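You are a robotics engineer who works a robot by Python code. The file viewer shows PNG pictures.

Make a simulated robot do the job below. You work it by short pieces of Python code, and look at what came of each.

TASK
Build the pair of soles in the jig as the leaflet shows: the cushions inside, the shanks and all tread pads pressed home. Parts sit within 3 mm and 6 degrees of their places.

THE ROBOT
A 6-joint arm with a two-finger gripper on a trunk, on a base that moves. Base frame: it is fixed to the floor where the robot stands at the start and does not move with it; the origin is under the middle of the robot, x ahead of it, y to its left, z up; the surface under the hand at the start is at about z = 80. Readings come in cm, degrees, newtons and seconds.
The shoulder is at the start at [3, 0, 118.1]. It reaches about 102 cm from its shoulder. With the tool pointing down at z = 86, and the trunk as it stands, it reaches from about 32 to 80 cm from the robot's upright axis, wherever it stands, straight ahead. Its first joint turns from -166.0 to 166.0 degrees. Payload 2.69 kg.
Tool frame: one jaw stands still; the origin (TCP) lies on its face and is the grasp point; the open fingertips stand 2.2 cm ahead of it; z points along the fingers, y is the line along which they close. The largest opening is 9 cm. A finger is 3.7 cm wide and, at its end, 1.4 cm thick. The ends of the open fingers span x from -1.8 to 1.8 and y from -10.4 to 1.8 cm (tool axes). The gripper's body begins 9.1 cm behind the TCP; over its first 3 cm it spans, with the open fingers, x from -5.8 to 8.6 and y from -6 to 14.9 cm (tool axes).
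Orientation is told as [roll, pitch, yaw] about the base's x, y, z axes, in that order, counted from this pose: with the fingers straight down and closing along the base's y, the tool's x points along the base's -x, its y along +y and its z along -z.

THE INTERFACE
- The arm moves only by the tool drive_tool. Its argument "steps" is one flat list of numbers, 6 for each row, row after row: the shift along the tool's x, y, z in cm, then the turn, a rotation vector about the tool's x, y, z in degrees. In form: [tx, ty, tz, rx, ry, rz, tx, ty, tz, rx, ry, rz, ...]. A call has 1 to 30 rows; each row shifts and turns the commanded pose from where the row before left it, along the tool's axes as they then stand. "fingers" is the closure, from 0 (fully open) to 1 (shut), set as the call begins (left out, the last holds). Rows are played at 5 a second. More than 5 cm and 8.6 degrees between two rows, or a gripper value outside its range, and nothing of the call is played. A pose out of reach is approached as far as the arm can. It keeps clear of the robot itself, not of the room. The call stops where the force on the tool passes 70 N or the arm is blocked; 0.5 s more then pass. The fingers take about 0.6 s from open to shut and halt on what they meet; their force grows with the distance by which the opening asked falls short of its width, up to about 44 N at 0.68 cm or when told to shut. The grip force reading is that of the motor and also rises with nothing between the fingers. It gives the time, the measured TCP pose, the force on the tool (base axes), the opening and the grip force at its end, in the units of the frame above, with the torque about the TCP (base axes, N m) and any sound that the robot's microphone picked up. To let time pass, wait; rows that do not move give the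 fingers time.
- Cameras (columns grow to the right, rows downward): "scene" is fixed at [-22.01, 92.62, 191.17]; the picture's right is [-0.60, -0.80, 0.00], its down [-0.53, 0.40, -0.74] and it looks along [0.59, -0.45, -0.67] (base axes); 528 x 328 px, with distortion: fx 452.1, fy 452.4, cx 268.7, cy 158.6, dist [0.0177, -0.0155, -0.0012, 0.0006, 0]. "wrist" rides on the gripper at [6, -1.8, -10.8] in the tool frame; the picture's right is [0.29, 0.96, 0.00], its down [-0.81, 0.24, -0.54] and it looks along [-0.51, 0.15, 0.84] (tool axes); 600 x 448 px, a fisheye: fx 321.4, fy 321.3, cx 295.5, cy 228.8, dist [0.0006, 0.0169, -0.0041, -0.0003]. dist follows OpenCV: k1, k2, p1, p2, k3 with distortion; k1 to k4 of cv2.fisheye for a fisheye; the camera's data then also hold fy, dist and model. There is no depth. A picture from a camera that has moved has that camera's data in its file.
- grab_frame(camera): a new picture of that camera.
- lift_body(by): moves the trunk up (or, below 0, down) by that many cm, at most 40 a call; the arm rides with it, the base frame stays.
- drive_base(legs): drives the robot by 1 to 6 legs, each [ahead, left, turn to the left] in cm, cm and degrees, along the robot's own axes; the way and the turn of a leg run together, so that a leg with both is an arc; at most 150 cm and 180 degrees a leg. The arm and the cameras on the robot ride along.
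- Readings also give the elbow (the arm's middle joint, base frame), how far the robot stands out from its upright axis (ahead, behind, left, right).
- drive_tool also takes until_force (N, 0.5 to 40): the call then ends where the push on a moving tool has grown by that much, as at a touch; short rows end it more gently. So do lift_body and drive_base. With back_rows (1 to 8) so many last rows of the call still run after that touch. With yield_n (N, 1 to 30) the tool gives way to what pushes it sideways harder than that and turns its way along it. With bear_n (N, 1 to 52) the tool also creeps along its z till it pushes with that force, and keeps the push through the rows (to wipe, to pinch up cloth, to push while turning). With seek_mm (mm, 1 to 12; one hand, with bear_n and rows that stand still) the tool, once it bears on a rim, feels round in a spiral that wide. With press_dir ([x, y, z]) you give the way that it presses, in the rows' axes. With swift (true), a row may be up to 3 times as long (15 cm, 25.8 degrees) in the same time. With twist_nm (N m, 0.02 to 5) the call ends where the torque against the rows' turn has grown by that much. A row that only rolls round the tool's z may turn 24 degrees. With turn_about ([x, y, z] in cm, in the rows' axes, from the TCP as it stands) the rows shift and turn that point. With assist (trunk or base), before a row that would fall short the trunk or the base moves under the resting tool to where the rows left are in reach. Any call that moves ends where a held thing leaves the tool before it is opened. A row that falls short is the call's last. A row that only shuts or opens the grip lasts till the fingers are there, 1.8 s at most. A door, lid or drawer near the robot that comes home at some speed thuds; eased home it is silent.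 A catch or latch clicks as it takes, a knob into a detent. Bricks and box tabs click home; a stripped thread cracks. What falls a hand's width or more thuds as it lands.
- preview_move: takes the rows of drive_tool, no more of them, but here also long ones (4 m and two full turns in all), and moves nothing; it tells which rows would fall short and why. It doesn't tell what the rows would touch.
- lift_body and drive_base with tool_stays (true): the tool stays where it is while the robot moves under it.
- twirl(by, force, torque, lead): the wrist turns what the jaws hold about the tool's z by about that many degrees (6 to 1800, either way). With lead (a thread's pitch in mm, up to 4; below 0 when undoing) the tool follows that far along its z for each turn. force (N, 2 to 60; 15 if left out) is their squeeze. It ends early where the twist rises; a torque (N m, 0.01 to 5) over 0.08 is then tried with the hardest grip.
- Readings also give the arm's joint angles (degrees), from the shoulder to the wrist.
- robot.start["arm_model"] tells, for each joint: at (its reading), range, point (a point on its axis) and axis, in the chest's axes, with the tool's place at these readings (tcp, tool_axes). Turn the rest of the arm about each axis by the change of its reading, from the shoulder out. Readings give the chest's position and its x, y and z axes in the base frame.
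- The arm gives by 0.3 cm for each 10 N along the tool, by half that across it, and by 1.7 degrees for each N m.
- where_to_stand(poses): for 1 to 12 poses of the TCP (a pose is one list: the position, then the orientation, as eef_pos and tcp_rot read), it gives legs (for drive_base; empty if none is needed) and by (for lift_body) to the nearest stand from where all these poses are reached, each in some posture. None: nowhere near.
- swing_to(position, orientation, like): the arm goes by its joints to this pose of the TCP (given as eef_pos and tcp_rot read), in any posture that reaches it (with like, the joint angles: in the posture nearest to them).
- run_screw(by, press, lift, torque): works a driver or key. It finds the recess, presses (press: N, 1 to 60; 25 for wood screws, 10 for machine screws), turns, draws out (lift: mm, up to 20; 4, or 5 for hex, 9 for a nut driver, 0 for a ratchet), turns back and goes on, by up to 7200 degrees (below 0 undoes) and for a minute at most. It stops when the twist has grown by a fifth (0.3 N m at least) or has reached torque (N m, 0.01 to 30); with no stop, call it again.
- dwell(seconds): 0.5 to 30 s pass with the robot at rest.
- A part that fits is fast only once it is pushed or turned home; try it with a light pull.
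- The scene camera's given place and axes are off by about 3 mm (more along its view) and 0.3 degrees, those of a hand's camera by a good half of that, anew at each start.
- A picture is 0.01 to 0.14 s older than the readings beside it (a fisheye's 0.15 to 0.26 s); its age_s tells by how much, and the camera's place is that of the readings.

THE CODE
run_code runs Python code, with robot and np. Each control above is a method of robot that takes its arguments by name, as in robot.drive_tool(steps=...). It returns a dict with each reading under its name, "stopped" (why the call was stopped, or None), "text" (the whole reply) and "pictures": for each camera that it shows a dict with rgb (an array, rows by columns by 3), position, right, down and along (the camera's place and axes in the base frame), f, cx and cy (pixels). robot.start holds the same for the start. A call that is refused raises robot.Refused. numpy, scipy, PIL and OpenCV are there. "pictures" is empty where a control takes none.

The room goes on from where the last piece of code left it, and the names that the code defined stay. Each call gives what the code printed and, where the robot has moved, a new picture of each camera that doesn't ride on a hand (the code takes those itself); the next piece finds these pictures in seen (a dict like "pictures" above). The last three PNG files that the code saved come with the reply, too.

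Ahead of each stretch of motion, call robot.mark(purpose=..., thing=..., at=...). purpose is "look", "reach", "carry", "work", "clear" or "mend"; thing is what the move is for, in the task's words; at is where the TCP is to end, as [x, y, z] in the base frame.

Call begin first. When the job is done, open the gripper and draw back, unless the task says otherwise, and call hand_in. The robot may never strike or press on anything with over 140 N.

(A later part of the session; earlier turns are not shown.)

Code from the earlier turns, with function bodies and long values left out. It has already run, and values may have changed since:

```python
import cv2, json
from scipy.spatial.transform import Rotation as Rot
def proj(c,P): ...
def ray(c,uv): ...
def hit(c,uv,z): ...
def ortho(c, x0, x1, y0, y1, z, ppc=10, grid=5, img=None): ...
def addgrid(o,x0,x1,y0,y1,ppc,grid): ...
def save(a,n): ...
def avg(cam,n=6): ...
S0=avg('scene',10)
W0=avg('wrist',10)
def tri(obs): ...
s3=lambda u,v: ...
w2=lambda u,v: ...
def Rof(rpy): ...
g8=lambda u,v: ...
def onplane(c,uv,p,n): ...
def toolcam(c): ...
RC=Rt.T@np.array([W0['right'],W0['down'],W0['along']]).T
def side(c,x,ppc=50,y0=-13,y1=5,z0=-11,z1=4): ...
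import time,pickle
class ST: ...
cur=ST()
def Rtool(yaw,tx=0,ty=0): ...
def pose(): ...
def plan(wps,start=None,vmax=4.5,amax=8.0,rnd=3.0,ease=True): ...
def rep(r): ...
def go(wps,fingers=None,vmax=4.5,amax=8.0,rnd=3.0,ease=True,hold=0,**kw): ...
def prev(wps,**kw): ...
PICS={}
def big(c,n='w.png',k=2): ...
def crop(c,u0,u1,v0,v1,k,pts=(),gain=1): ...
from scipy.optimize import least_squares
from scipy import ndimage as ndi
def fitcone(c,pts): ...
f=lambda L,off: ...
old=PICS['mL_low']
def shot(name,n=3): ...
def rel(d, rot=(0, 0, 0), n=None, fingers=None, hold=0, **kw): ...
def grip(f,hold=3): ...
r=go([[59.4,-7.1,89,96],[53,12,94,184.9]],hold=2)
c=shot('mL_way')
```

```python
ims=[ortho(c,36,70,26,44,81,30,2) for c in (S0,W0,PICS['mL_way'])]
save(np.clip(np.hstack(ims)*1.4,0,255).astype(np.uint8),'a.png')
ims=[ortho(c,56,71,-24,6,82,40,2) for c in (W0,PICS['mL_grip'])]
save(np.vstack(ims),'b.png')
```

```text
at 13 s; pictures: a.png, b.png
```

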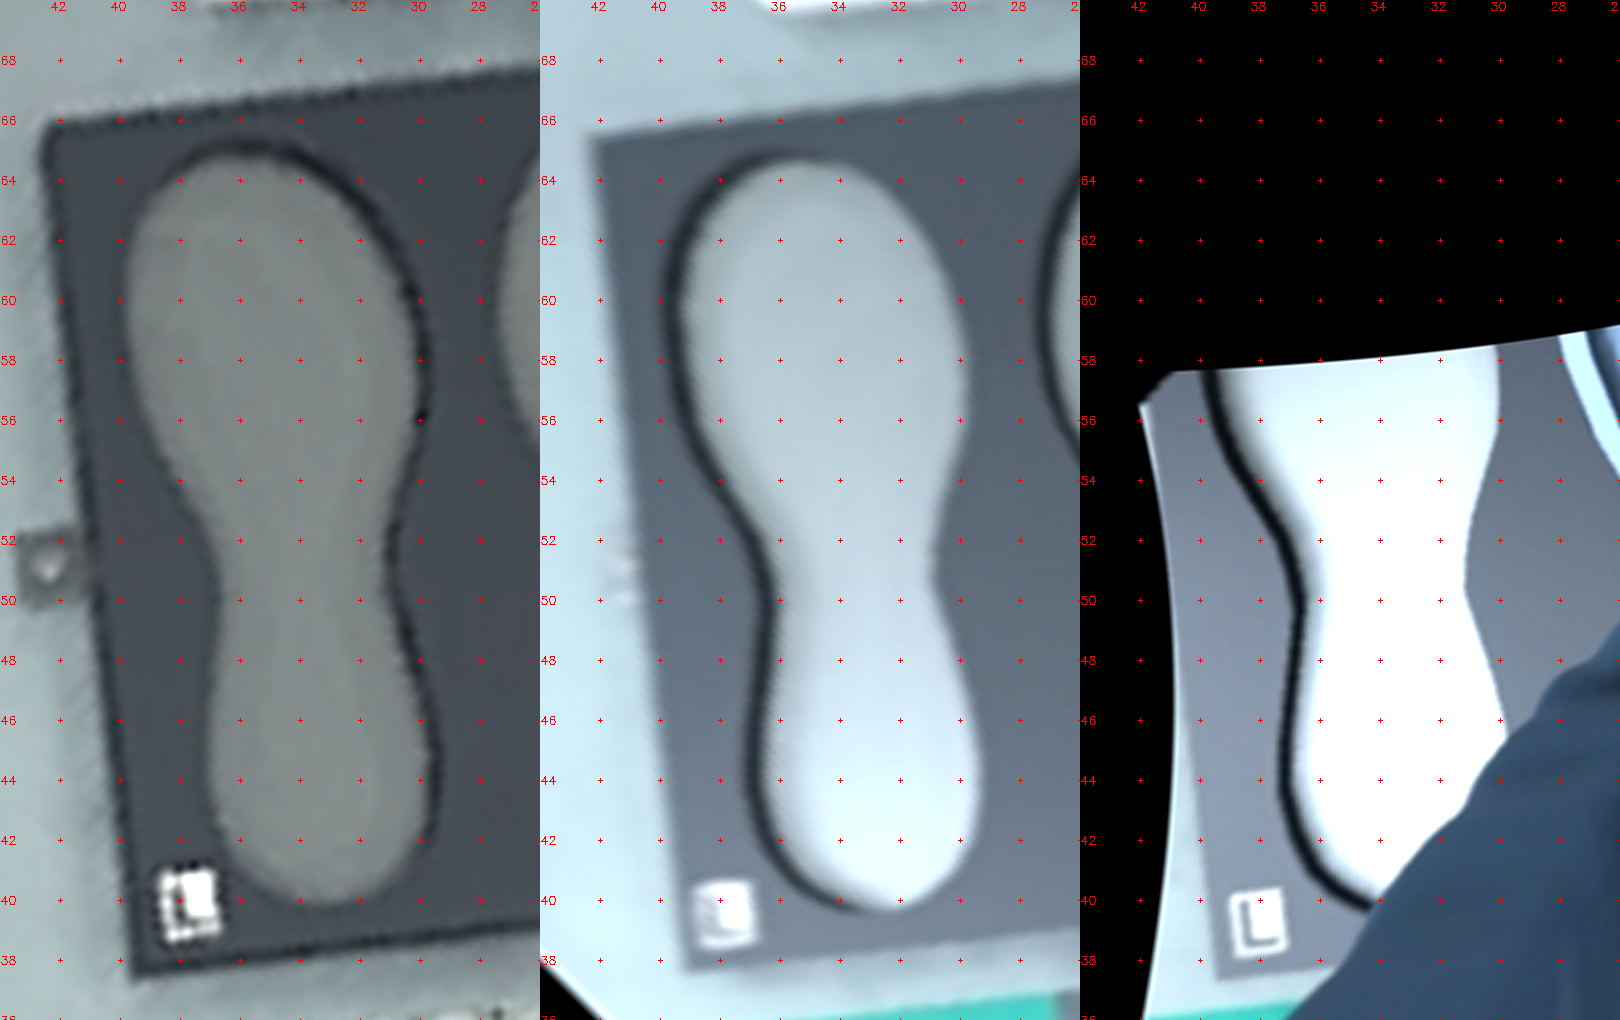

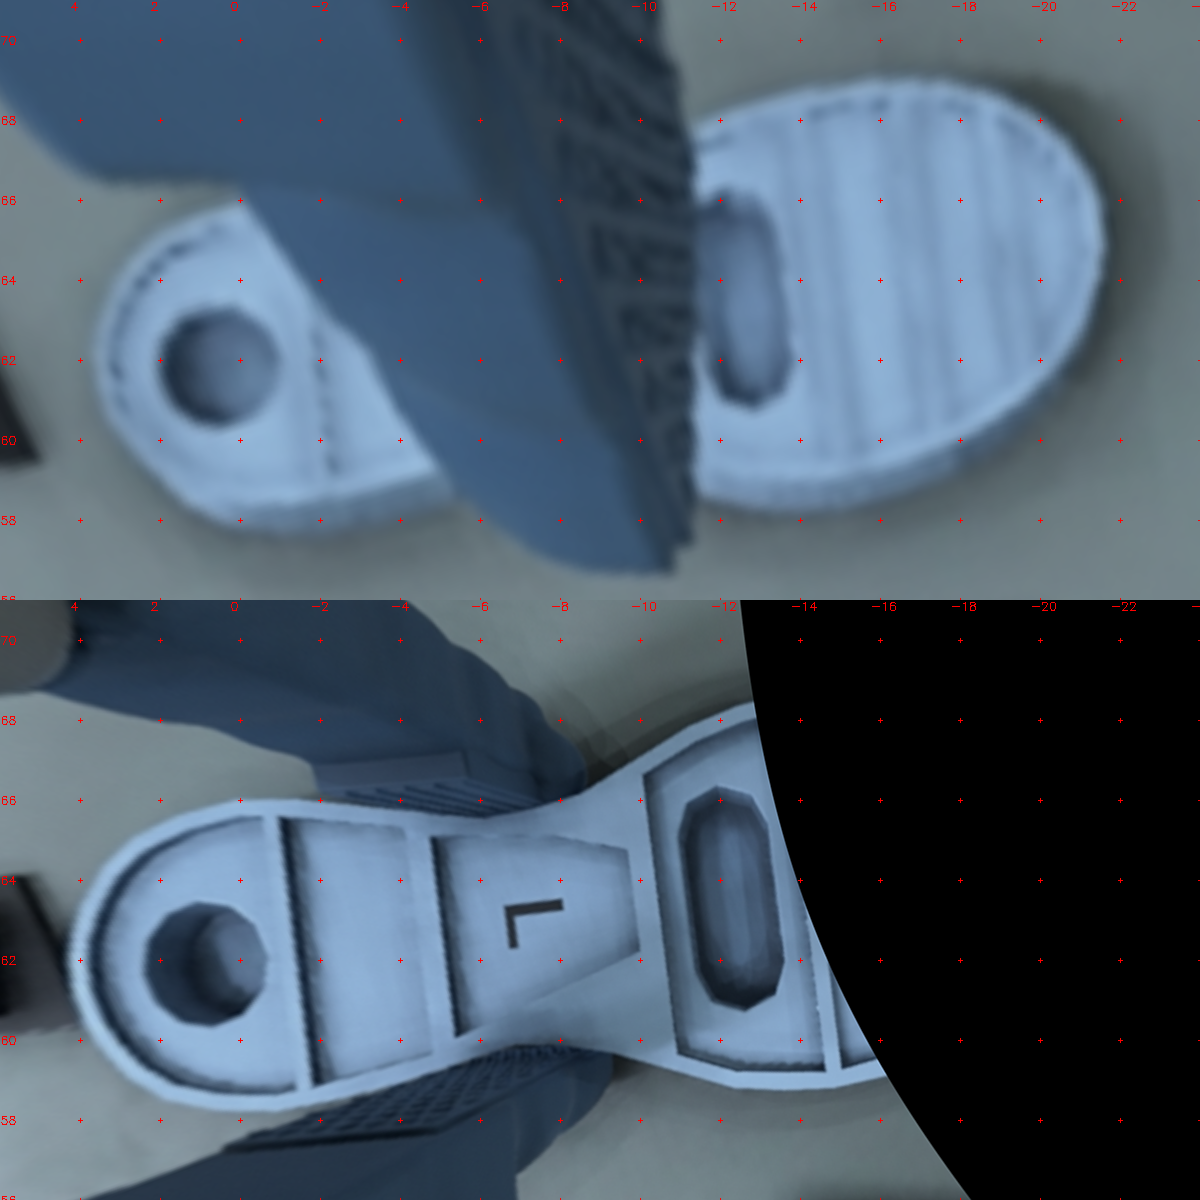

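```python
def resamp(P,step=.25,closed=False):
    P=np.array(P,float)
    if closed: P=np.vstack([P,P[:1]])
    s=np.r_[0,np.cumsum(np.linalg.norm(np.diff(P,axis=0),axis=1))];t=np.arange(step/2,s[-1],step)
    return np.c_[np.interp(t,s,P[:,0]),np.interp(t,s,P[:,1])]
def normals(P,closed=False):
    T=(np.roll(P,-1,0)-np.roll(P,1,0)) if closed else np.gradient(P,axis=0)
    T/=np.linalg.norm(T,axis=1)[:,None];return np.c_[T[:,1],-T[:,0]]   # right-hand side; outward for CCW
def sample(c,img,X):
    uv=proj(c,X);v=ndi.map_coordinates(img,[uv[...,1],uv[...,0]],order=1,cval=np.nan);return v
def edges(c,img,P,N,z,sign,w=.4,sm=2.0):
    # sign -1: value falls along N, +1 rises, 0 either
    t=np.arange(-w-.15,w+.1501,.01);XY=P[:,None,:]+N[:,None,:]*t[None,:,None]
    X=np.concatenate([XY,np.full(XY.shape[:2]+(1,),z)],-1);v=sample(c,img,X)
    g=ndi.gaussian_filter1d(v,sm*2,axis=1,order=1)*100;g=np.abs(g) if np.isscalar(sign) and sign==0 else g*(np.array(sign).reshape(-1,1))
    g=np.nan_to_num(g);g[:,np.abs(t)>w]=0;i=g.argmax(1)
    return P+N*t[i][:,None],g.max(1),t[i]
gray=lambda c:c['rgb'].astype(float).mean(2)
def R2(a): a=np.radians(a);return np.array([[np.cos(a),-np.sin(a)],[np.sin(a),np.cos(a)]])
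def tf(P,q): return np.asarray(P)@R2(q[2]).T+np.array(q[:2])
def itf(P,q): return (np.asarray(P)-np.array(q[:2]))@R2(q[2])
def drawpts(o,x1,y1,ppc,P,col=(255,255,0),r=1):
    for x,y in np.asarray(P)[:,:2]: cv2.circle(o,(int(round((y1-y)*ppc-.5)),int(round((x1-x)*ppc-.5))),r,col,-1)
    return o
# midsole L outline (table pose), from grip picture at z=82.28
g=PICS['mL_grip']
init=[(68.3,-12.5),(67.2,-10.4),(66.1,-8.5),(65.6,-6.2),(65.8,-3.5),(66,-1),(65.6,1.3),(64.4,3.2),(62,4.3),(59.9,3.4),(58.6,1.6),(58.3,-.7),(58.8,-3.5),(59.9,-7),(59.75,-9.3),(58.9,-12.4),(58.9,-15),(59.15,-16)]
cam=np.array(g['position'])[:2];k=(g['position'][2]-82.28)/(g['position'][2]-82)
P=resamp(cam+(np.array(init)-cam)*k,.2);N=normals(P)
E,s,t=edges(g,g['rgb'][...,2].astype(float),P,N,82.28,-1,.3);ML=E[s>120]
o=ortho(g,56,71,-24,6,82.28,40,2);drawpts(o,71,6,40,ML)
# pocket L
init=[(39.7,32.6),(40.2,31),(41.5,29.8),(43.5,29.3),(46,29.6),(50.5,31),(53,30.7),(56,29.8),(58,29.7),(61,30.4),(63.3,31.9),(64.7,33.8),(65,35.7),(64.3,37.9),(62.6,39.4),(60,39.9),(57,39.6),(55,38.9),(52.3,37.2),(50,36.6),(47,36.9),(44,37.1),(42,36.7),(40.4,35.2)]
P=resamp(init,.2,True);N=normals(P,True)
oo=[];PK={}
for nm,c,d in (('W0',W0,(0,0)),('way',PICS['mL_way'],(-.15,.3))):
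    v=P+d-np.array(c['position'])[:2];far=(N*v).sum(1)/np.linalg.norm(v,axis=1)
    E,s,t=edges(c,gray(c),P+d,N,81,np.where(far>0,1,-1),.35);ok=(s>25)&(np.abs(far)>.3)
    if nm=='way': ok&=~((E[:,0]<46)&(E[:,1]<34.5))&(E[:,0]<57.5)
    PK[nm]=(E[ok],N[ok]);oo.append(drawpts(ortho(c,36,66,26,41,81,40,2),66,41,40,E[ok]))
save(o,'a.png');save(np.hstack(oo),'b.png')
for k in PICS:
    c=PICS[k];Rt=Rtool(*c['pose'][3:]);print(k,np.round(Rt.T@(np.array(c['position'])-c['pose'][:3]),2),np.round(np.degrees(Rot.from_matrix(Rt.T@np.array([c['right'],c['down'],c['along']]).T@RC.T).as_rotvec()),2))
```

```text
w0 [  5.84  -1.86 -11.01] [0. 0. 0.]
mL_pre [  6.05  -1.82 -10.97] [ 0.09  0.06 -0.06]
mL_low2 [  5.87  -1.92 -10.9 ] [ 0.15 -0.01 -0.05]
mL_grip [  5.99  -1.82 -10.93] [ 0.06  0.12 -0.03]
mL_way [  6.35  -1.84 -10.88] [ 0.08  0.04 -0.04]
at 13 s; pictures: a.png, b.png
```

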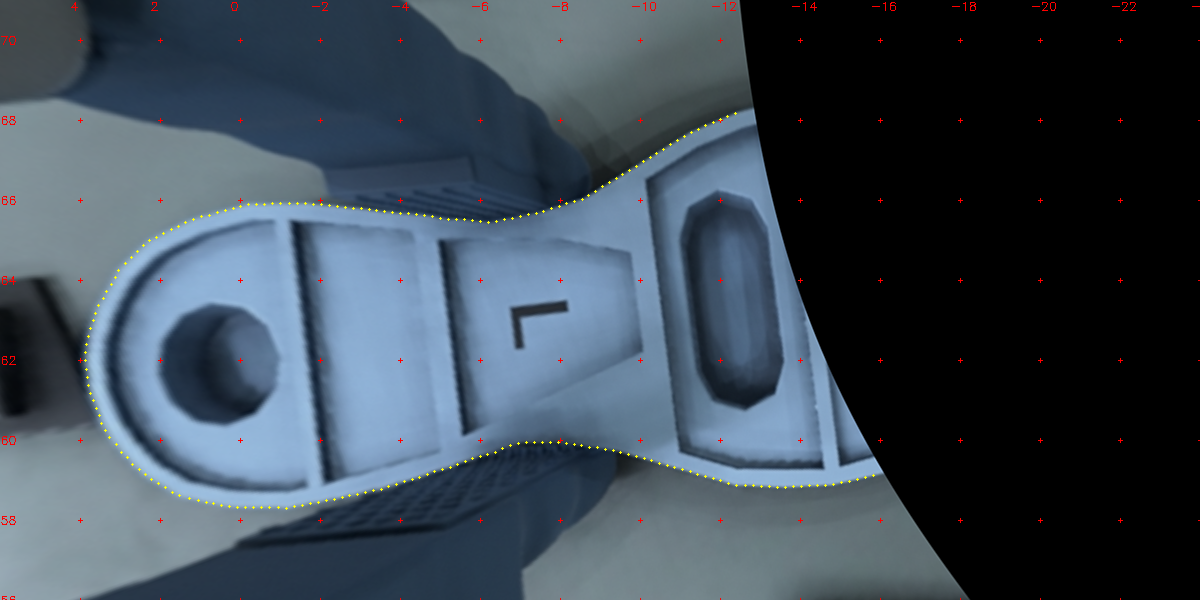

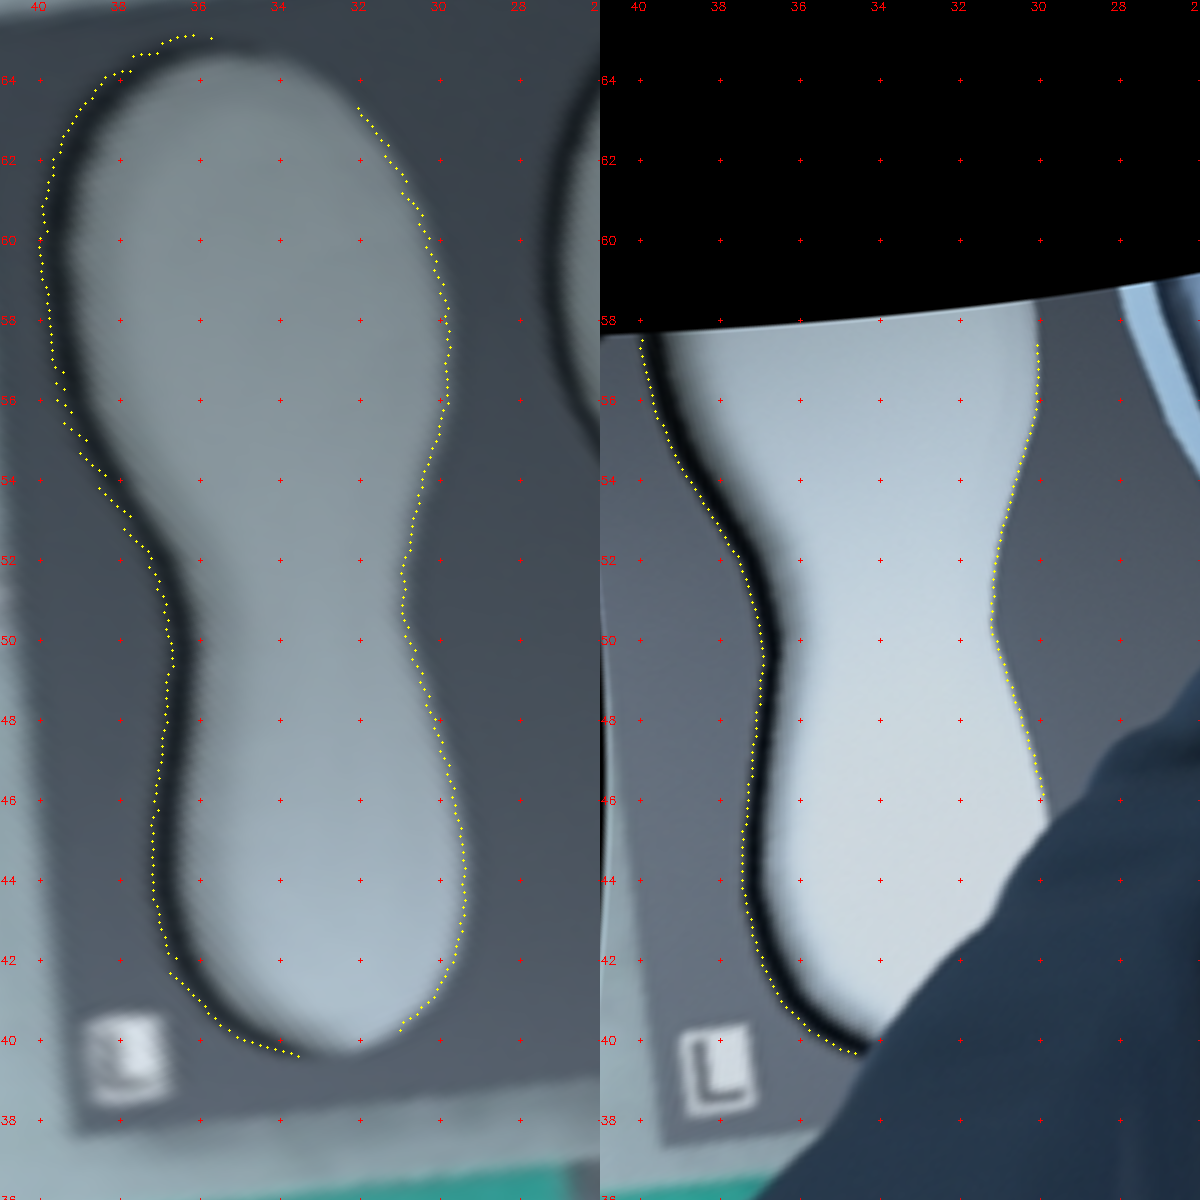

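```python
from scipy.spatial import cKDTree
def icp(M,NM,D,q0,off=0.,fitoff=False,fits=False,maxd=.5):
    # model pts M with normals NM; data D. D ~ tf(s*M + off*NM,q)
    T=cKDTree(M);x=np.r_[q0,off,1.]
    def res(v):
        y=x.copy();y[free]=v;L=itf(D,y[:3])/y[4];d,i=T.query(L);r=((L-M[i])*NM[i]).sum(1)-y[3]
        tang=np.sqrt(np.maximum(d**2-(r+y[3])**2,0));return np.where((tang<.3)&(d<maxd+abs(y[3])),r,0)
    free=[0,1,2]+([3] if fitoff else [])+([4] if fits else [])
    for it in range(3):
        s=least_squares(res,x[free],loss='soft_l1',f_scale=.03,diff_step=None,x_scale=1);x[free]=s.x
    r=res(x[free]);return x,np.sqrt((r[r!=0]**2).mean()),(r!=0).sum()
gp=g['pose'];CAMT=np.array([6.02,-1.85,-10.94])
def tcp_from_cam(c):
    Rt=np.array([c['right'],c['down'],c['along']]).T@RC.T
    return np.array(c['position'])-Rt@CAMT,np.degrees(np.arctan2(-Rt[1,0]-Rt[0,1],-Rt[0,0]+Rt[1,1]))
pg,yg=tcp_from_cam(g);print(pg,yg)
MH=itf(ML,[pg[0],pg[1],yg]); MH=ndi.gaussian_filter1d(MH,1,axis=0,mode='nearest');NH=normals(MH)
for nm in PK:
    for fs in (False,True): print(nm,icp(MH,NH,PK[nm][0],[50.8,30.5,184.9],.1,True,fs))
```

```text
[59.49475925 -7.12100414 82.49660747] 95.43277211633172
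W0 (array([ 4.65145605e+01,  3.15345288e+01,  1.82502966e+02, -8.59235152e-02,
        1.00000000e+00]), np.float64(0.3044559597243903), np.int64(43))
W0 (array([5.05516427e+01, 3.06351178e+01, 1.85015669e+02, 1.23919827e-01,
       9.95268384e-01]), np.float64(0.05492807348581445), np.int64(196))
code17:12: RuntimeWarning: Mean of empty slice.
  r=res(x[free]);return x,np.sqrt((r[r!=0]**2).mean()),(r!=0).sum()
numpy/_core/_methods.py:144: RuntimeWarning: invalid value encountered in scalar divide
  ret = ret.dtype.type(ret / rcount)
way (array([-108.98763141,   83.09702261,  240.73650631,   -4.51209337,
          1.        ]), np.float64(nan), np.int64(0))
way (array([-113.68822521,   92.79264351,  238.72932688,    2.23430768,
         -1.45637916]), np.float64(nan), np.int64(0))
at 13 s; pictures: none, as the robot has not moved
```

```python
def icp(M,NM,D,q0,off=0.,fitoff=False,fits=False,maxd=.6,ret=False):
    T=cKDTree(M);x=np.r_[q0,off,1.].astype(float);free=[0,1,2]+([3] if fitoff else [])+([4] if fits else [])
    for it in range(40):
        L=itf(D,x[:3])/x[4];d,i=T.query(L);n=NM[i];r=((L-M[i])*n).sum(1)-x[3]
        tang=np.sqrt(np.maximum(d**2-(r+x[3])**2,0));sc=max(.04,.3*.8**it)
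        w=((tang<.3)&(d<maxd+abs(x[3])))/(1+(r/sc)**2)
        nw=n@R2(x[2]).T
        J=np.c_[-nw[:,0],-nw[:,1],np.radians(1)*(L[:,1]*n[:,0]-L[:,0]*n[:,1]),-np.ones(len(r)),-(L*n).sum(1)][:,free]
        x[free]-=np.linalg.solve((J*w[:,None]).T@J+1e-4*np.eye(len(free)),(J*w[:,None]).T@r)
    if ret: return x,r,w
    return np.round(x,3),round(float(np.sqrt((w*r*r).sum()/w.sum())),3),int((w>.2).sum())
for nm in PK:
    for fs in (False,True): print(nm,icp(MH,NH,PK[nm][0],[50.6,30.7,184.9],.1,True,fs))
```

```text
W0 (array([5.05760e+01, 3.06210e+01, 1.85006e+02, 1.06000e-01, 1.00000e+00]), 0.034, 173)
W0 (array([5.05540e+01, 3.06350e+01, 1.85016e+02, 1.23000e-01, 9.95000e-01]), 0.034, 174)
way (array([5.0389e+01, 3.0853e+01, 1.8496e+02, 8.8000e-02, 1.0000e+00]), 0.018, 149)
way (array([5.03840e+01, 3.08580e+01, 1.84945e+02, 9.10000e-02, 9.99000e-01]), 0.018, 149)
at 13 s; pictures: none, as the robot has not moved
```

```python
r=go([[50.4,30.85,89.5,185.0],[50.4,30.85,84.1,185.0]],hold=2,rnd=4)
c=shot('mL_hov'); big(c,'a.png'); save(np.hstack([ortho(k,36,66,10,46,81,22,2) for k in (c,W0)]),'b.png');print(tcp_from_cam(c))
```

```text
t 14.8 pose [ 5.055e+01  3.079e+01  8.410e+01  1.852e+02 -1.000e-01 -1.000e-01] F [0.3, 0.1, -1.3] M [-0.02, 0.01, -0.03] open 5.97 44.2 j [-32.9, 53.4, 0.0, 97.9, 0.1, 28.7, -152.5] stop None
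   >> mean force: [0.12, 0.08, -1.14]
   >> joints allow a turn about the tool's z of: [320.0, -20.0]
(array([50.83242413, 30.91280498, 84.06488848]), np.float64(-174.60451288492524))
at 15 s; pictures: scene, a.png, b.png
```

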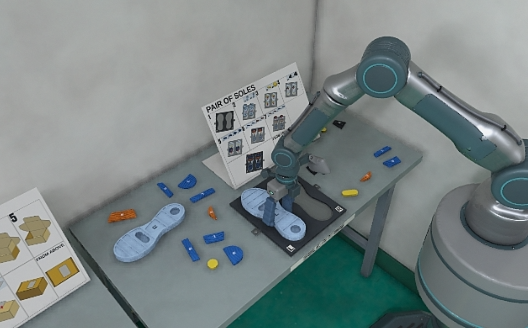

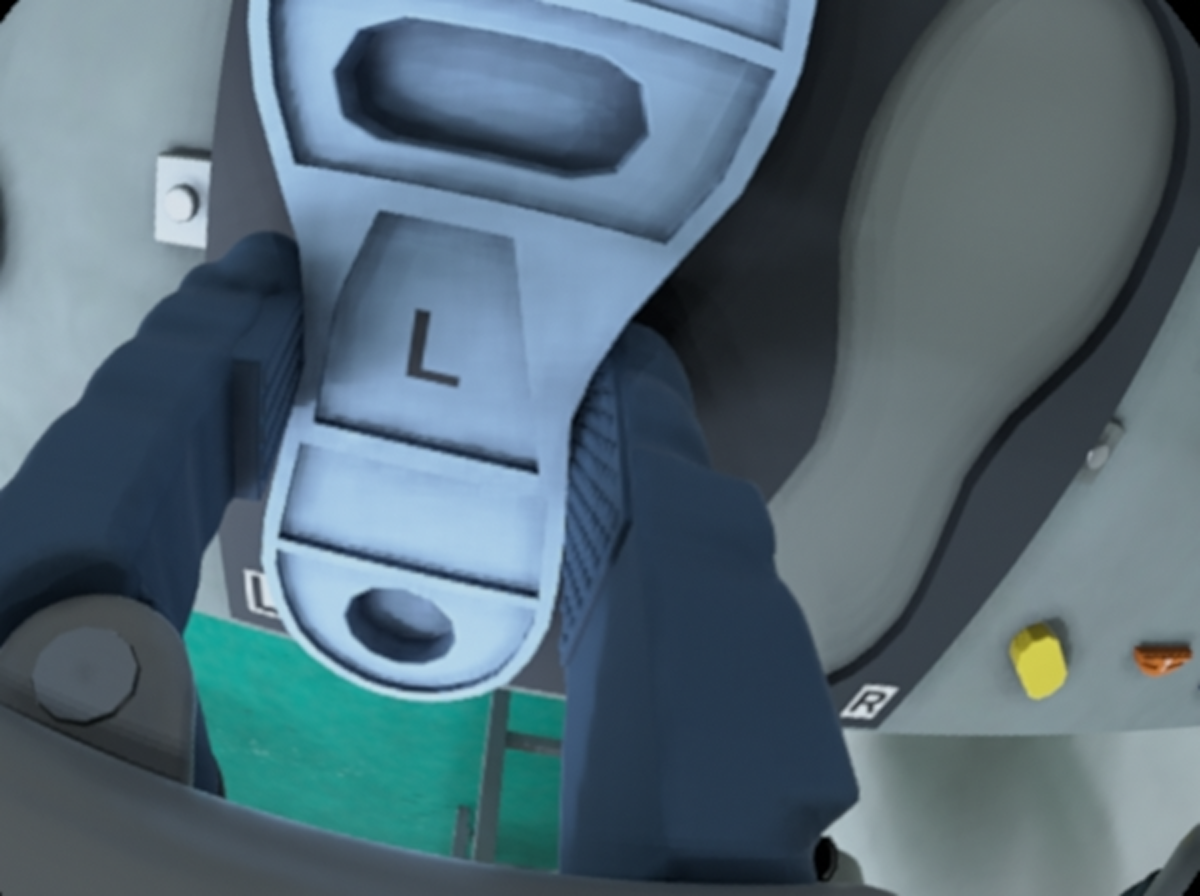

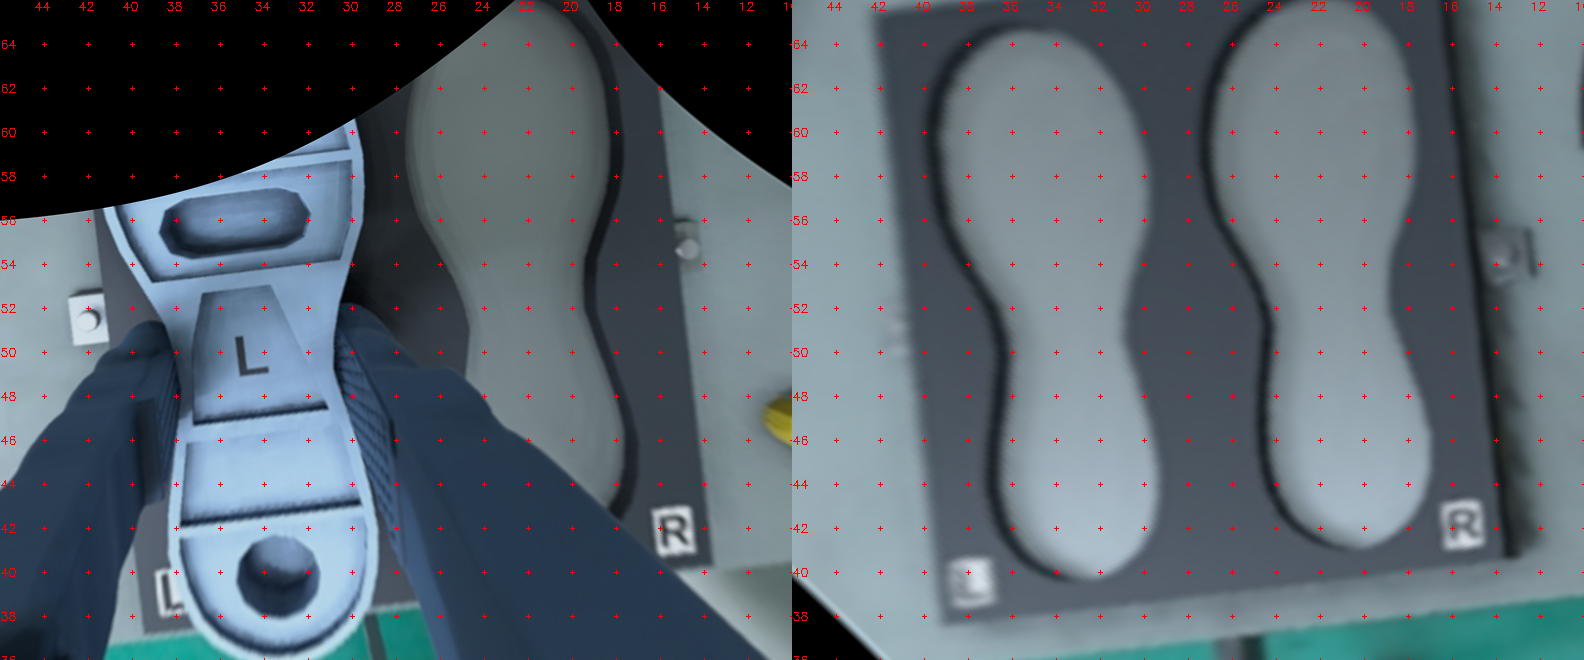

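```python
np.set_printoptions(suppress=True,linewidth=160)
def line(c,a,b,z,sign,w=.45,img=None,thr=20):
    P=resamp([a,b],.2);N=normals(P);E,s,t=edges(c,gray(c) if img is None else img,P,N,z,sign,w);return E[s>thr]
def fitline(E):
    w=np.ones(len(E))
    for i in range(8):
        m=(E*w[:,None]).sum(0)/w.sum();d=np.linalg.svd((E-m)*np.sqrt(w)[:,None])[2][0];n=np.array([-d[1],d[0]]);r=(E-m)@n;w=1/(1+(r/.04)**2)
    return m,d,np.median(np.abs(r))
U=lambda a:np.array([np.cos(np.radians(a)),np.sin(np.radians(a))])
way,hov=PICS['mL_way'],PICS['mL_hov']
JQ=[53,28,6.7]
def show(nm,E):
    L=itf(E,JQ);m,d,e=fitline(L);a=np.degrees(np.arctan2(d[1],d[0]));print(nm,len(E),np.round(m,3),round((a+45)%90-45,2),round(e,3));return L
show('W0 left',line(W0,(38.5,39.2),(64.5,42.2),81,-1))
show('W0 far',line(W0,(65.5,41),(68.2,18),81,1))
show('W0 right',line(W0,(42,13.6),(67,16.6),81,-1,thr=8))
show('way left',line(way,(38,39.5),(46,40.5),81,-1,.3))
show('way front',line(way,(37.4,39.2),(37.8,36),81,1,.3))
show('hov left',line(hov,(52.9,41.25),(55.8,41.6),81,-1,.3))
show('hov left2',line(hov,(37.6,39.45),(42.5,40.1),81,-1,.3))
show('hov right',line(hov,(41,13.7),(53,15.1),81,1,.3))
show('hov right',line(hov,(56.5,15.5),(61,16.05),81,1,.3))
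show('hov front',line(hov,(37.25,39.2),(37.5,37.6),81,1,.3))
show('hov front',line(hov,(38.4,29),(38.7,27),81,1,.3))
show('hov front',line(hov,(40.1,15.1),(40.25,13.9),81,1,.3))
# midsole outline in the jig frame, and mirrored for pocket R
for nm in PK:
    x,_,_=icp(MH,NH,itf(PK[nm][0],JQ),np.r_[itf([[50.5,30.7]],JQ)[0],178.3],.09);print(nm,'L in jig frame',x)
MHm=MH*[1,-1];NHm=NH*[1,-1]
def pocketR(c,q,z=81):
    P=tf(MHm+.09*NHm,q);N=NHm@R2(q[2]).T;v=P-np.array(c['position'])[:2];far=(N*v).sum(1)/np.linalg.norm(v,axis=1)
    E,s,t=edges(c,gray(c),P,N,z,np.where(far>0,1,-1),.35);ok=(s>20)&(np.abs(far)>.3);return E,ok
x0=np.r_[tf([[-2.1,-2.9]],JQ)[0],188.4];oo=[]
for c in (W0,hov):
    E,ok=pocketR(c,x0)
    if c is hov: ok&=~((E[:,0]<49.5)&(E[:,1]>18))
    print(icp(MHm,NHm,itf(E[ok],JQ),[-2.1,-2.9,181.7],.09),icp(MHm,NHm,itf(E[ok],JQ),[-2.1,-2.9,181.7],.09,fits=True));oo.append(drawpts(ortho(c,38,68,12,30,81,30,2),68,30,30,E[ok]))
save(np.hstack(oo),'a.png')
for c in (way,hov): p,y=tcp_from_cam(c);print(itf([p[:2]],JQ),p[2],y%360-6.7)
```

```text
W0 left 131 [-0.036 12.858] -0.23 0.029
code20:8: RuntimeWarning: invalid value encountered in divide
  m=(E*w[:,None]).sum(0)/w.sum();d=np.linalg.svd((E-m)*np.sqrt(w)[:,None])[2][0];n=np.array([-d[1],d[0]]);r=(E-m)@n;w=1/(1+(r/.04)**2)
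numpy/_core/fromnumeric.py:3860: RuntimeWarning: Mean of empty slice.
  return _methods._mean(a, axis=axis, dtype=dtype,
W0 far 0 [nan nan] 0.0 nan
W0 right 126 [ -0.194 -12.864] -0.02 0.025
way left 40 [-9.461 13.203] -0.04 0.039
way front 16 [-14.266  11.327] 0.42 0.022
hov left 15 [ 2.949 13.257] 0.13 0.001
hov left2 19 [-12.133  13.22 ] -0.2 0.008
hov right 60 [ -7.457 -12.874] -0.17 0.01
hov right 23 [  4.309 -12.908] 0.0 0.01
hov front 8 [-14.389  12.142] 0.55 0.006
hov front 10 [-14.334   1.691] 0.58 0.011
hov front 6 [-14.315 -11.895] 3.66 0.009
W0 L in jig frame [ -2.124   2.884 178.259   0.09    1.   ]
way L in jig frame [ -2.256   3.138 178.265   0.09    1.   ]
(array([ -2.135,  -2.822, 181.691,   0.09 ,   1.   ]), 0.029, 177) (array([ -2.117,  -2.818, 181.676,   0.09 ,   1.002]), 0.029, 178)
(array([ -2.28 ,  -2.803, 182.014,   0.09 ,   1.   ]), 0.023, 136) (array([ -2.198,  -2.749, 181.703,   0.09 ,   1.012]), 0.012, 136)
[[ -1.72869882 -15.91906834]] 94.06663814640476 178.23973042278632
[[-1.81293363  3.14580509]] 84.06488848144897 178.69548711507477
at 15 s; pictures: a.png
```

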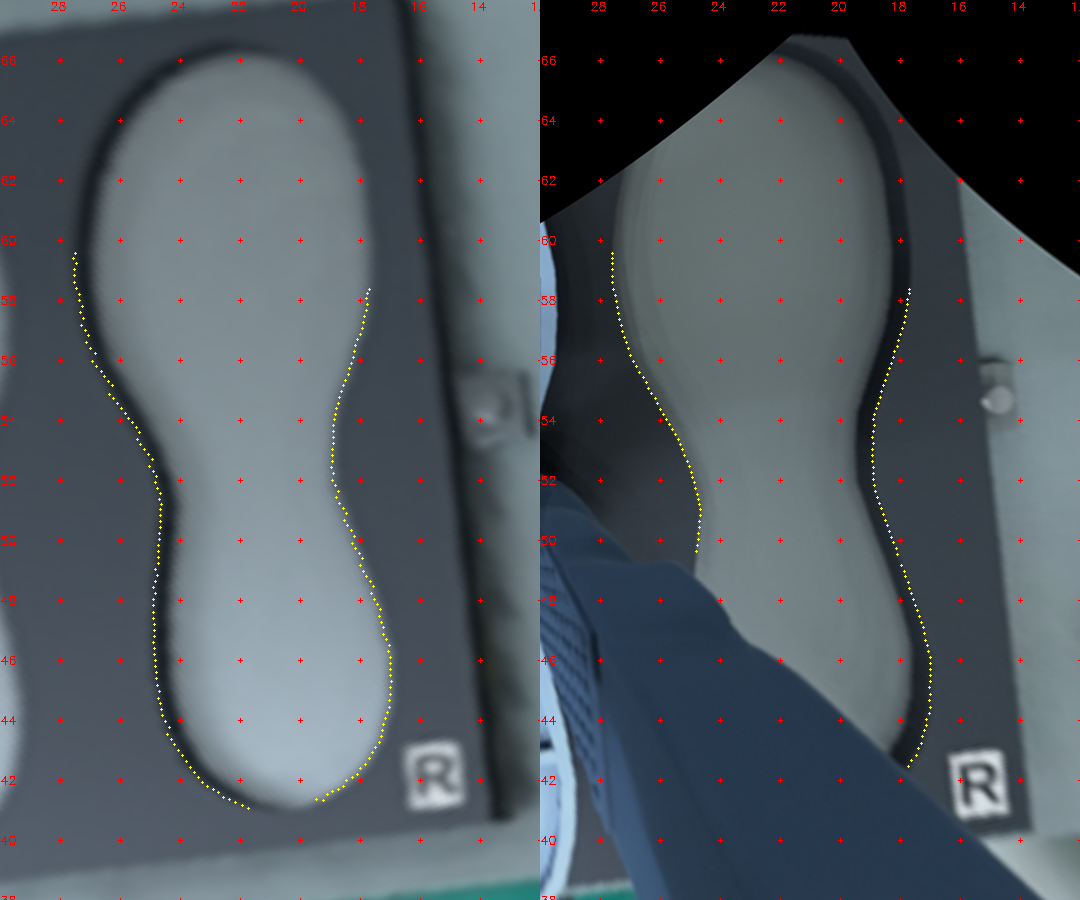

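```python
r=rel([-0.311,-0.097,-0.35],rot=(0,0,0.42),n=1,hold=1)
r=rel([0,0,-1.0],n=6,until_force=5,hold=2)
c=shot('mL_in'); big(c,'a.png'); print(tcp_from_cam(c))
```

```text
t 15.4 pose [ 50.28  30.69  83.67 184.8    0.2   -0.  ] F [0.9, 0.0, -0.6] M [-0.05, 0.04, -0.01] open 5.97 44.1 j [-33.0, 53.5, 0.0, 98.7, 0.4, 27.5, -152.1] stop None
   >> joints allow a turn about the tool's z of: [320.0, -20.0]
t 16.9 pose [ 50.32  30.8   83.54 184.8    0.2   -0.  ] F [-0.9, 0.3, 0.0] M [-0.02, 0.0, -0.01] open 5.97 44.3 j [-33.0, 53.9, 0.0, 98.5, 0.4, 27.3, -152.2] stop stopped in row 5: the force on the tool changed by as much as was asked; the commanded pose now lies on the row's line, as far along as the tool got
   >> joints allow a turn about the tool's z of: [320.0, -20.0]
   >> stopped in row 5: the force on the tool changed by as much as was asked; the commanded pose now lies on the row's line, as far along as the tool got
(array([50.3427533 , 30.73274117, 83.30679224]), np.float64(-175.22162083342258))
at 17 s; pictures: scene, a.png
```

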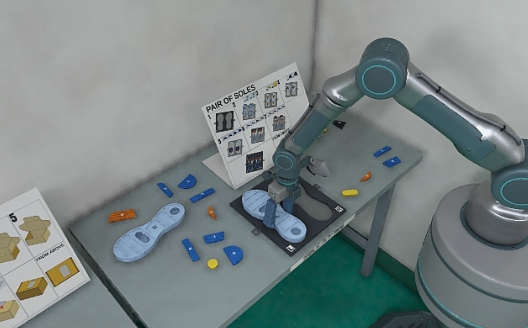

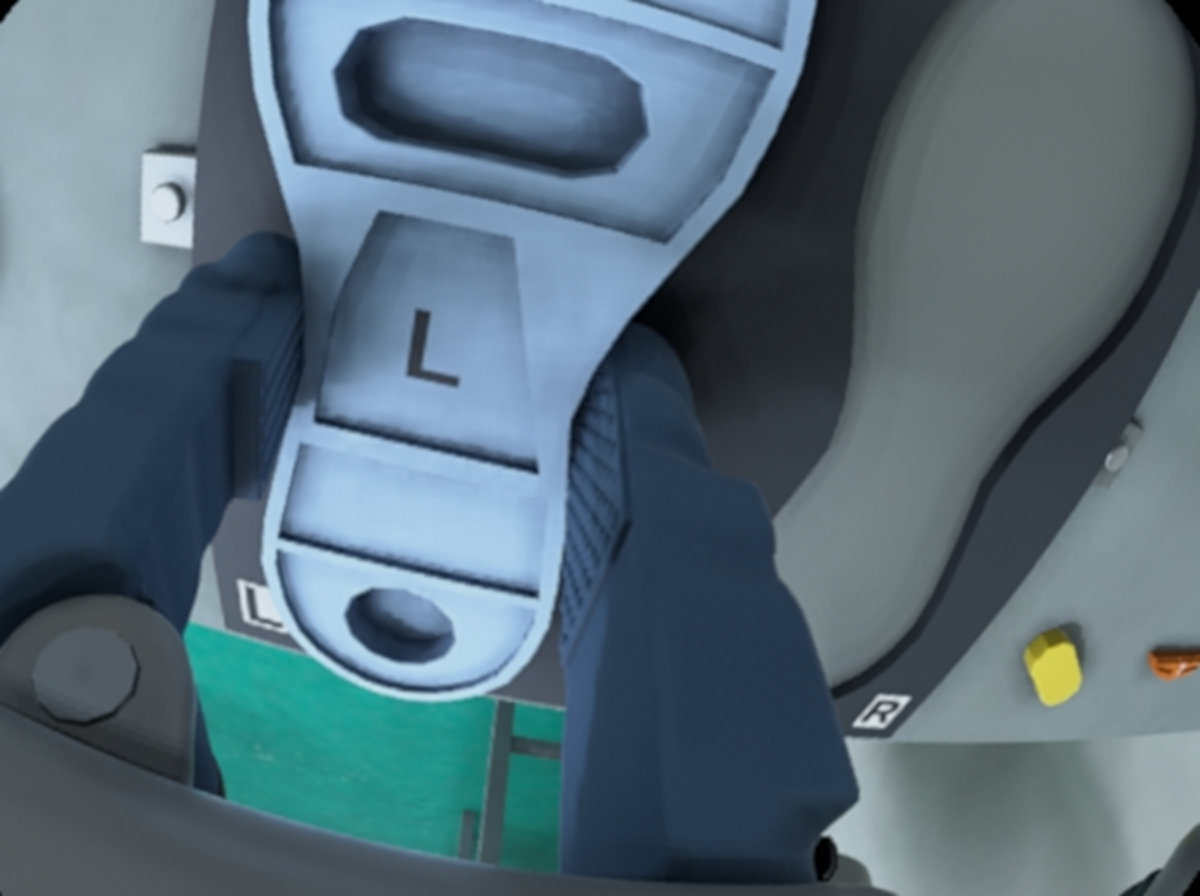

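```python
def regR(c,z=81.15):
    E,ok=pocketR(c,x0,z); ok&=~((E[:,0]<49.5)&(E[:,1]>18))
    x,e,n=icp(MHm,NHm,itf(E[ok],JQ),[-2.1,-2.9,181.7],.09,fits=True)
    p,y=tcp_from_cam(c);cn=itf([np.array(c['position'])[:2]],JQ)[0]
    Rp=cn+(x[:2]-cn)/x[4];print('scale',x[4],'R',Rp,'ang',x[2],'e',e,'tcp',itf([p[:2]],JQ)[0],p[2],y%360-6.7,'L target',Rp+[0,5.72],x[2]-3.43)
regR(hov);regR(PICS['mL_in'])
```

```text
scale 1.0 R [-2.133 -2.672] ang 181.727 e 0.012 tcp [-1.81293363  3.14580509] 84.06488848144897 178.69548711507477 L target [-2.133  3.048] 178.297
scale 0.994 R [-2.36760285 -2.80345637] ang 181.507 e 0.012 tcp [-2.3202685   3.02410125] 83.30679224453644 178.07837916657743 L target [-2.36760285  2.91654363] 178.077
at 17 s; pictures: none, as the robot has not moved
```

```python
robot.mark(purpose='clear',thing='left midsole',at=[54,33,97])
grip(0.2,2)
r=go([[50.35,30.55,87.5,184.8],[55,33,97,102]],hold=2,rnd=2)
c=shot('mL_done'); big(c,'a.png'); save(ortho(c,38,68,26,42,82.9,40,2),'b.png')
```

```text
t 17.6 pose [ 50.21  30.67  83.34 184.8    0.1   -0.  ] F [1.4, -0.8, 0.2] M [-0.02, -0.05, 0.03] open 7.14 0.1 j [-33.1, 53.9, 0.0, 98.6, 0.2, 27.2, -151.9] stop None
   >> mean force: [0.79, -0.61, 0.47]
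   >> joints allow a turn about the tool's z of: [320.0, -20.0]
t 20.7 pose [ 54.98  33.2   97.07 101.7   -0.1    0.2 ] F [1.2, 0.1, -0.2] M [-0.01, -0.02, -0.02] open 7.14 0.1 j [-32.6, 44.9, 0.0, 88.7, -0.2, 46.4, -69.0] stop None
   >> mean force: [0.09, -0.05, 0.37]
   >> joints allow a turn about the tool's z of: [240.0, -100.0]
at 21 s; pictures: scene, a.png, b.png
```

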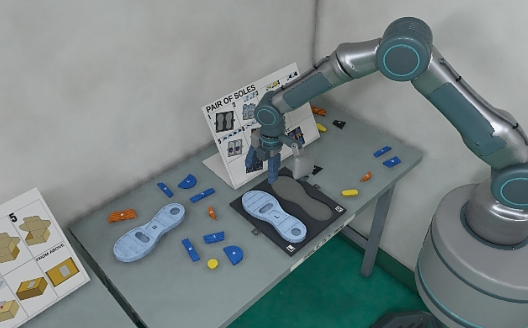

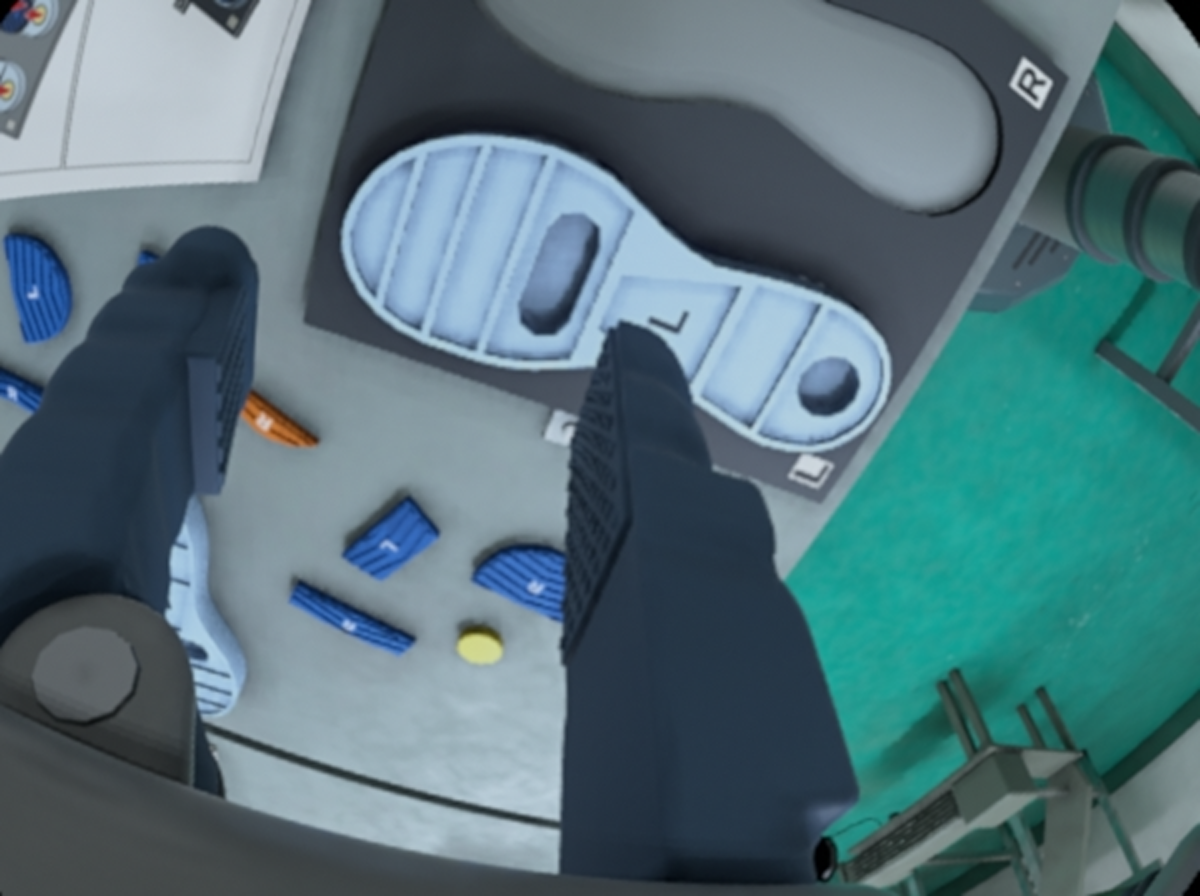

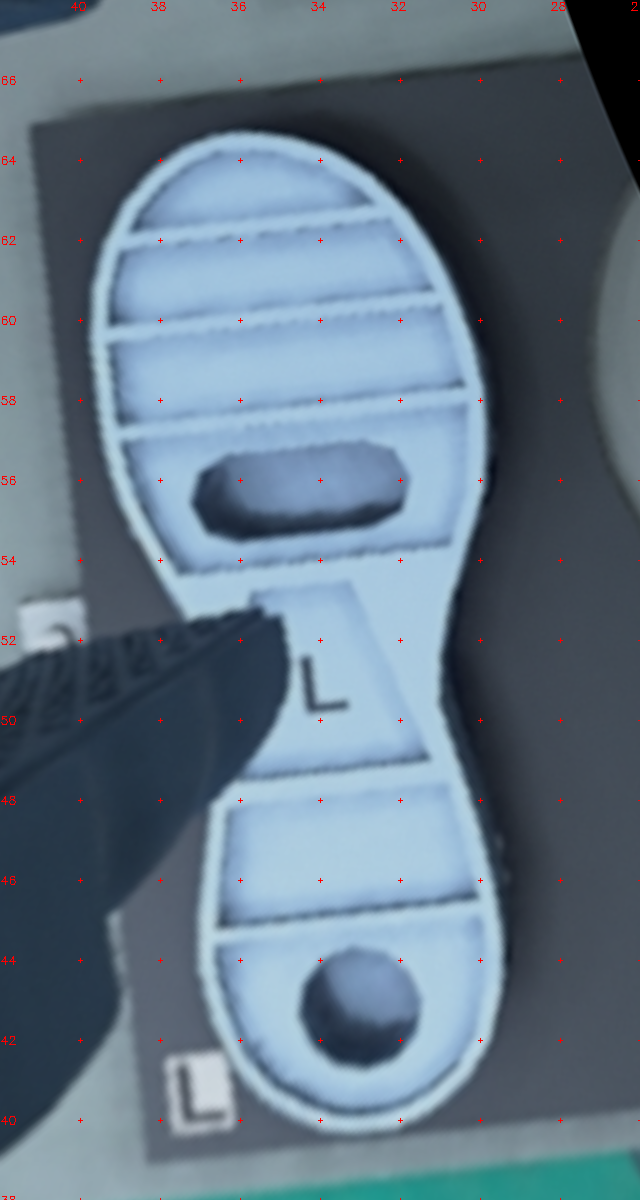

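```python
c=PICS['mL_done']
q=np.r_[tf([[-2.2,3.0]],JQ)[0],185.0]
P=tf(MH,q);N=NH@R2(q[2]).T
E,s,t=edges(c,c['rgb'][...,2].astype(float),P,N,82.8,-1,.35);ok=(s>100)&~((E[:,1]>35)&(E[:,0]>47.5)&(E[:,0]<53))&~((E[:,1]>35.5)&(E[:,0]<42))
x,e,n=icp(MH,NH,E[ok],q,0,fits=True);print(x,e,n,'top z',c['position'][2]-(c['position'][2]-82.8)/x[4])
E,ok=pocketR(c,x0,81.1);x,e,n=icp(MHm,NHm,E[ok],x0,.09,fits=True);print(x,e,n,'jig z',c['position'][2]-(c['position'][2]-81.1)/x[4])
save(ortho(S0,60,84,50,84,82.25,30,2),'a.png')
```

```text
[ 50.505  30.582 184.847   0.      1.   ] 0.017 166 top z 82.8
[ 51.258  24.792 187.417   0.09    1.006] 0.018 100 jig z 81.26013916500993
at 21 s; pictures: a.png
```

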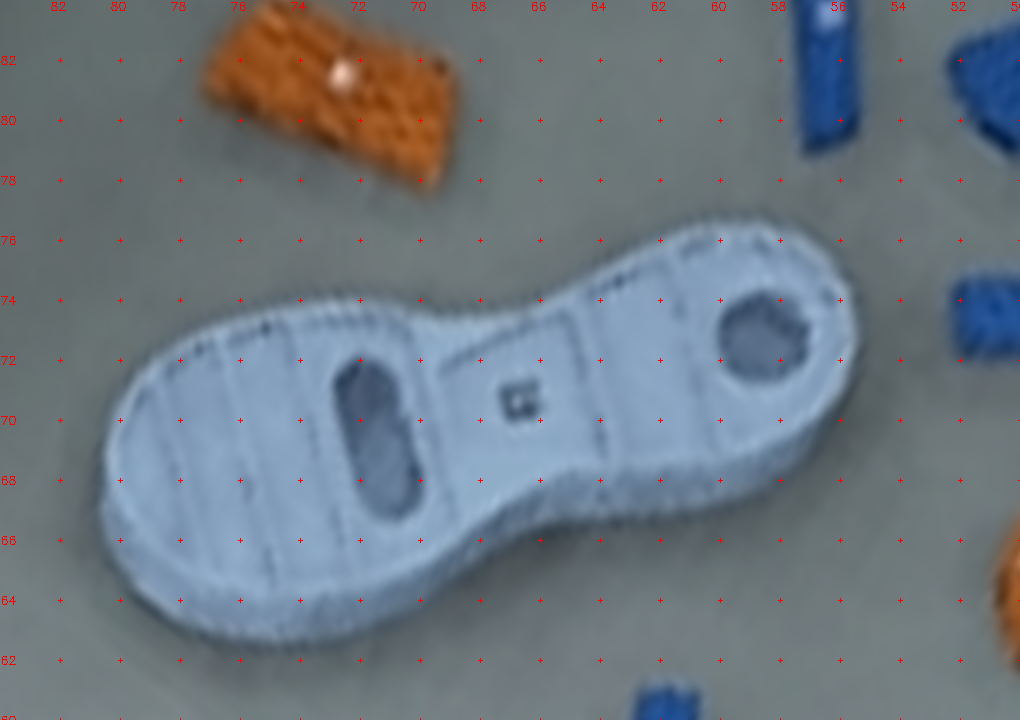

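```python
robot.mark(purpose='reach',thing='right midsole',at=[68.2,65.6,82.55])
r=robot.drive_base(legs=[[9,25,0]]);cur.r=r;rep(r);print(r['robot x, y, heading'])
r=go([[67.8,65.0,93,104]],hold=2)
c=shot('mR_pre'); big(c,'a.png'); save(ortho(c,56,92,42,84,82.25,28,2),'b.png')
```

```text
t 22.9 pose [ 64.17  58.29  97.01 101.8   -0.2    0.2 ] F [1.1, 0.2, 0.3] M [0.0, 0.0, -0.01] open 7.14 0.0 j [-32.6, 44.9, 0.0, 88.6, -0.2, 46.5, -69.1] stop None
[9.07, 24.98, 0.2]
t 24.2 pose [ 67.78  64.96  93.1  104.1   -0.    -0.1 ] F [0.5, -0.5, 0.6] M [0.03, 0.0, 0.04] open 7.14 0.1 j [-35.7, 56.6, 0.0, 71.4, 0.0, 51.8, -68.4] stop None
   >> mean force: [0.0, 0.62, -0.12]
   >> joints allow a turn about the tool's z of: [240.0, -100.0]
at 24 s; pictures: scene, a.png, b.png
```

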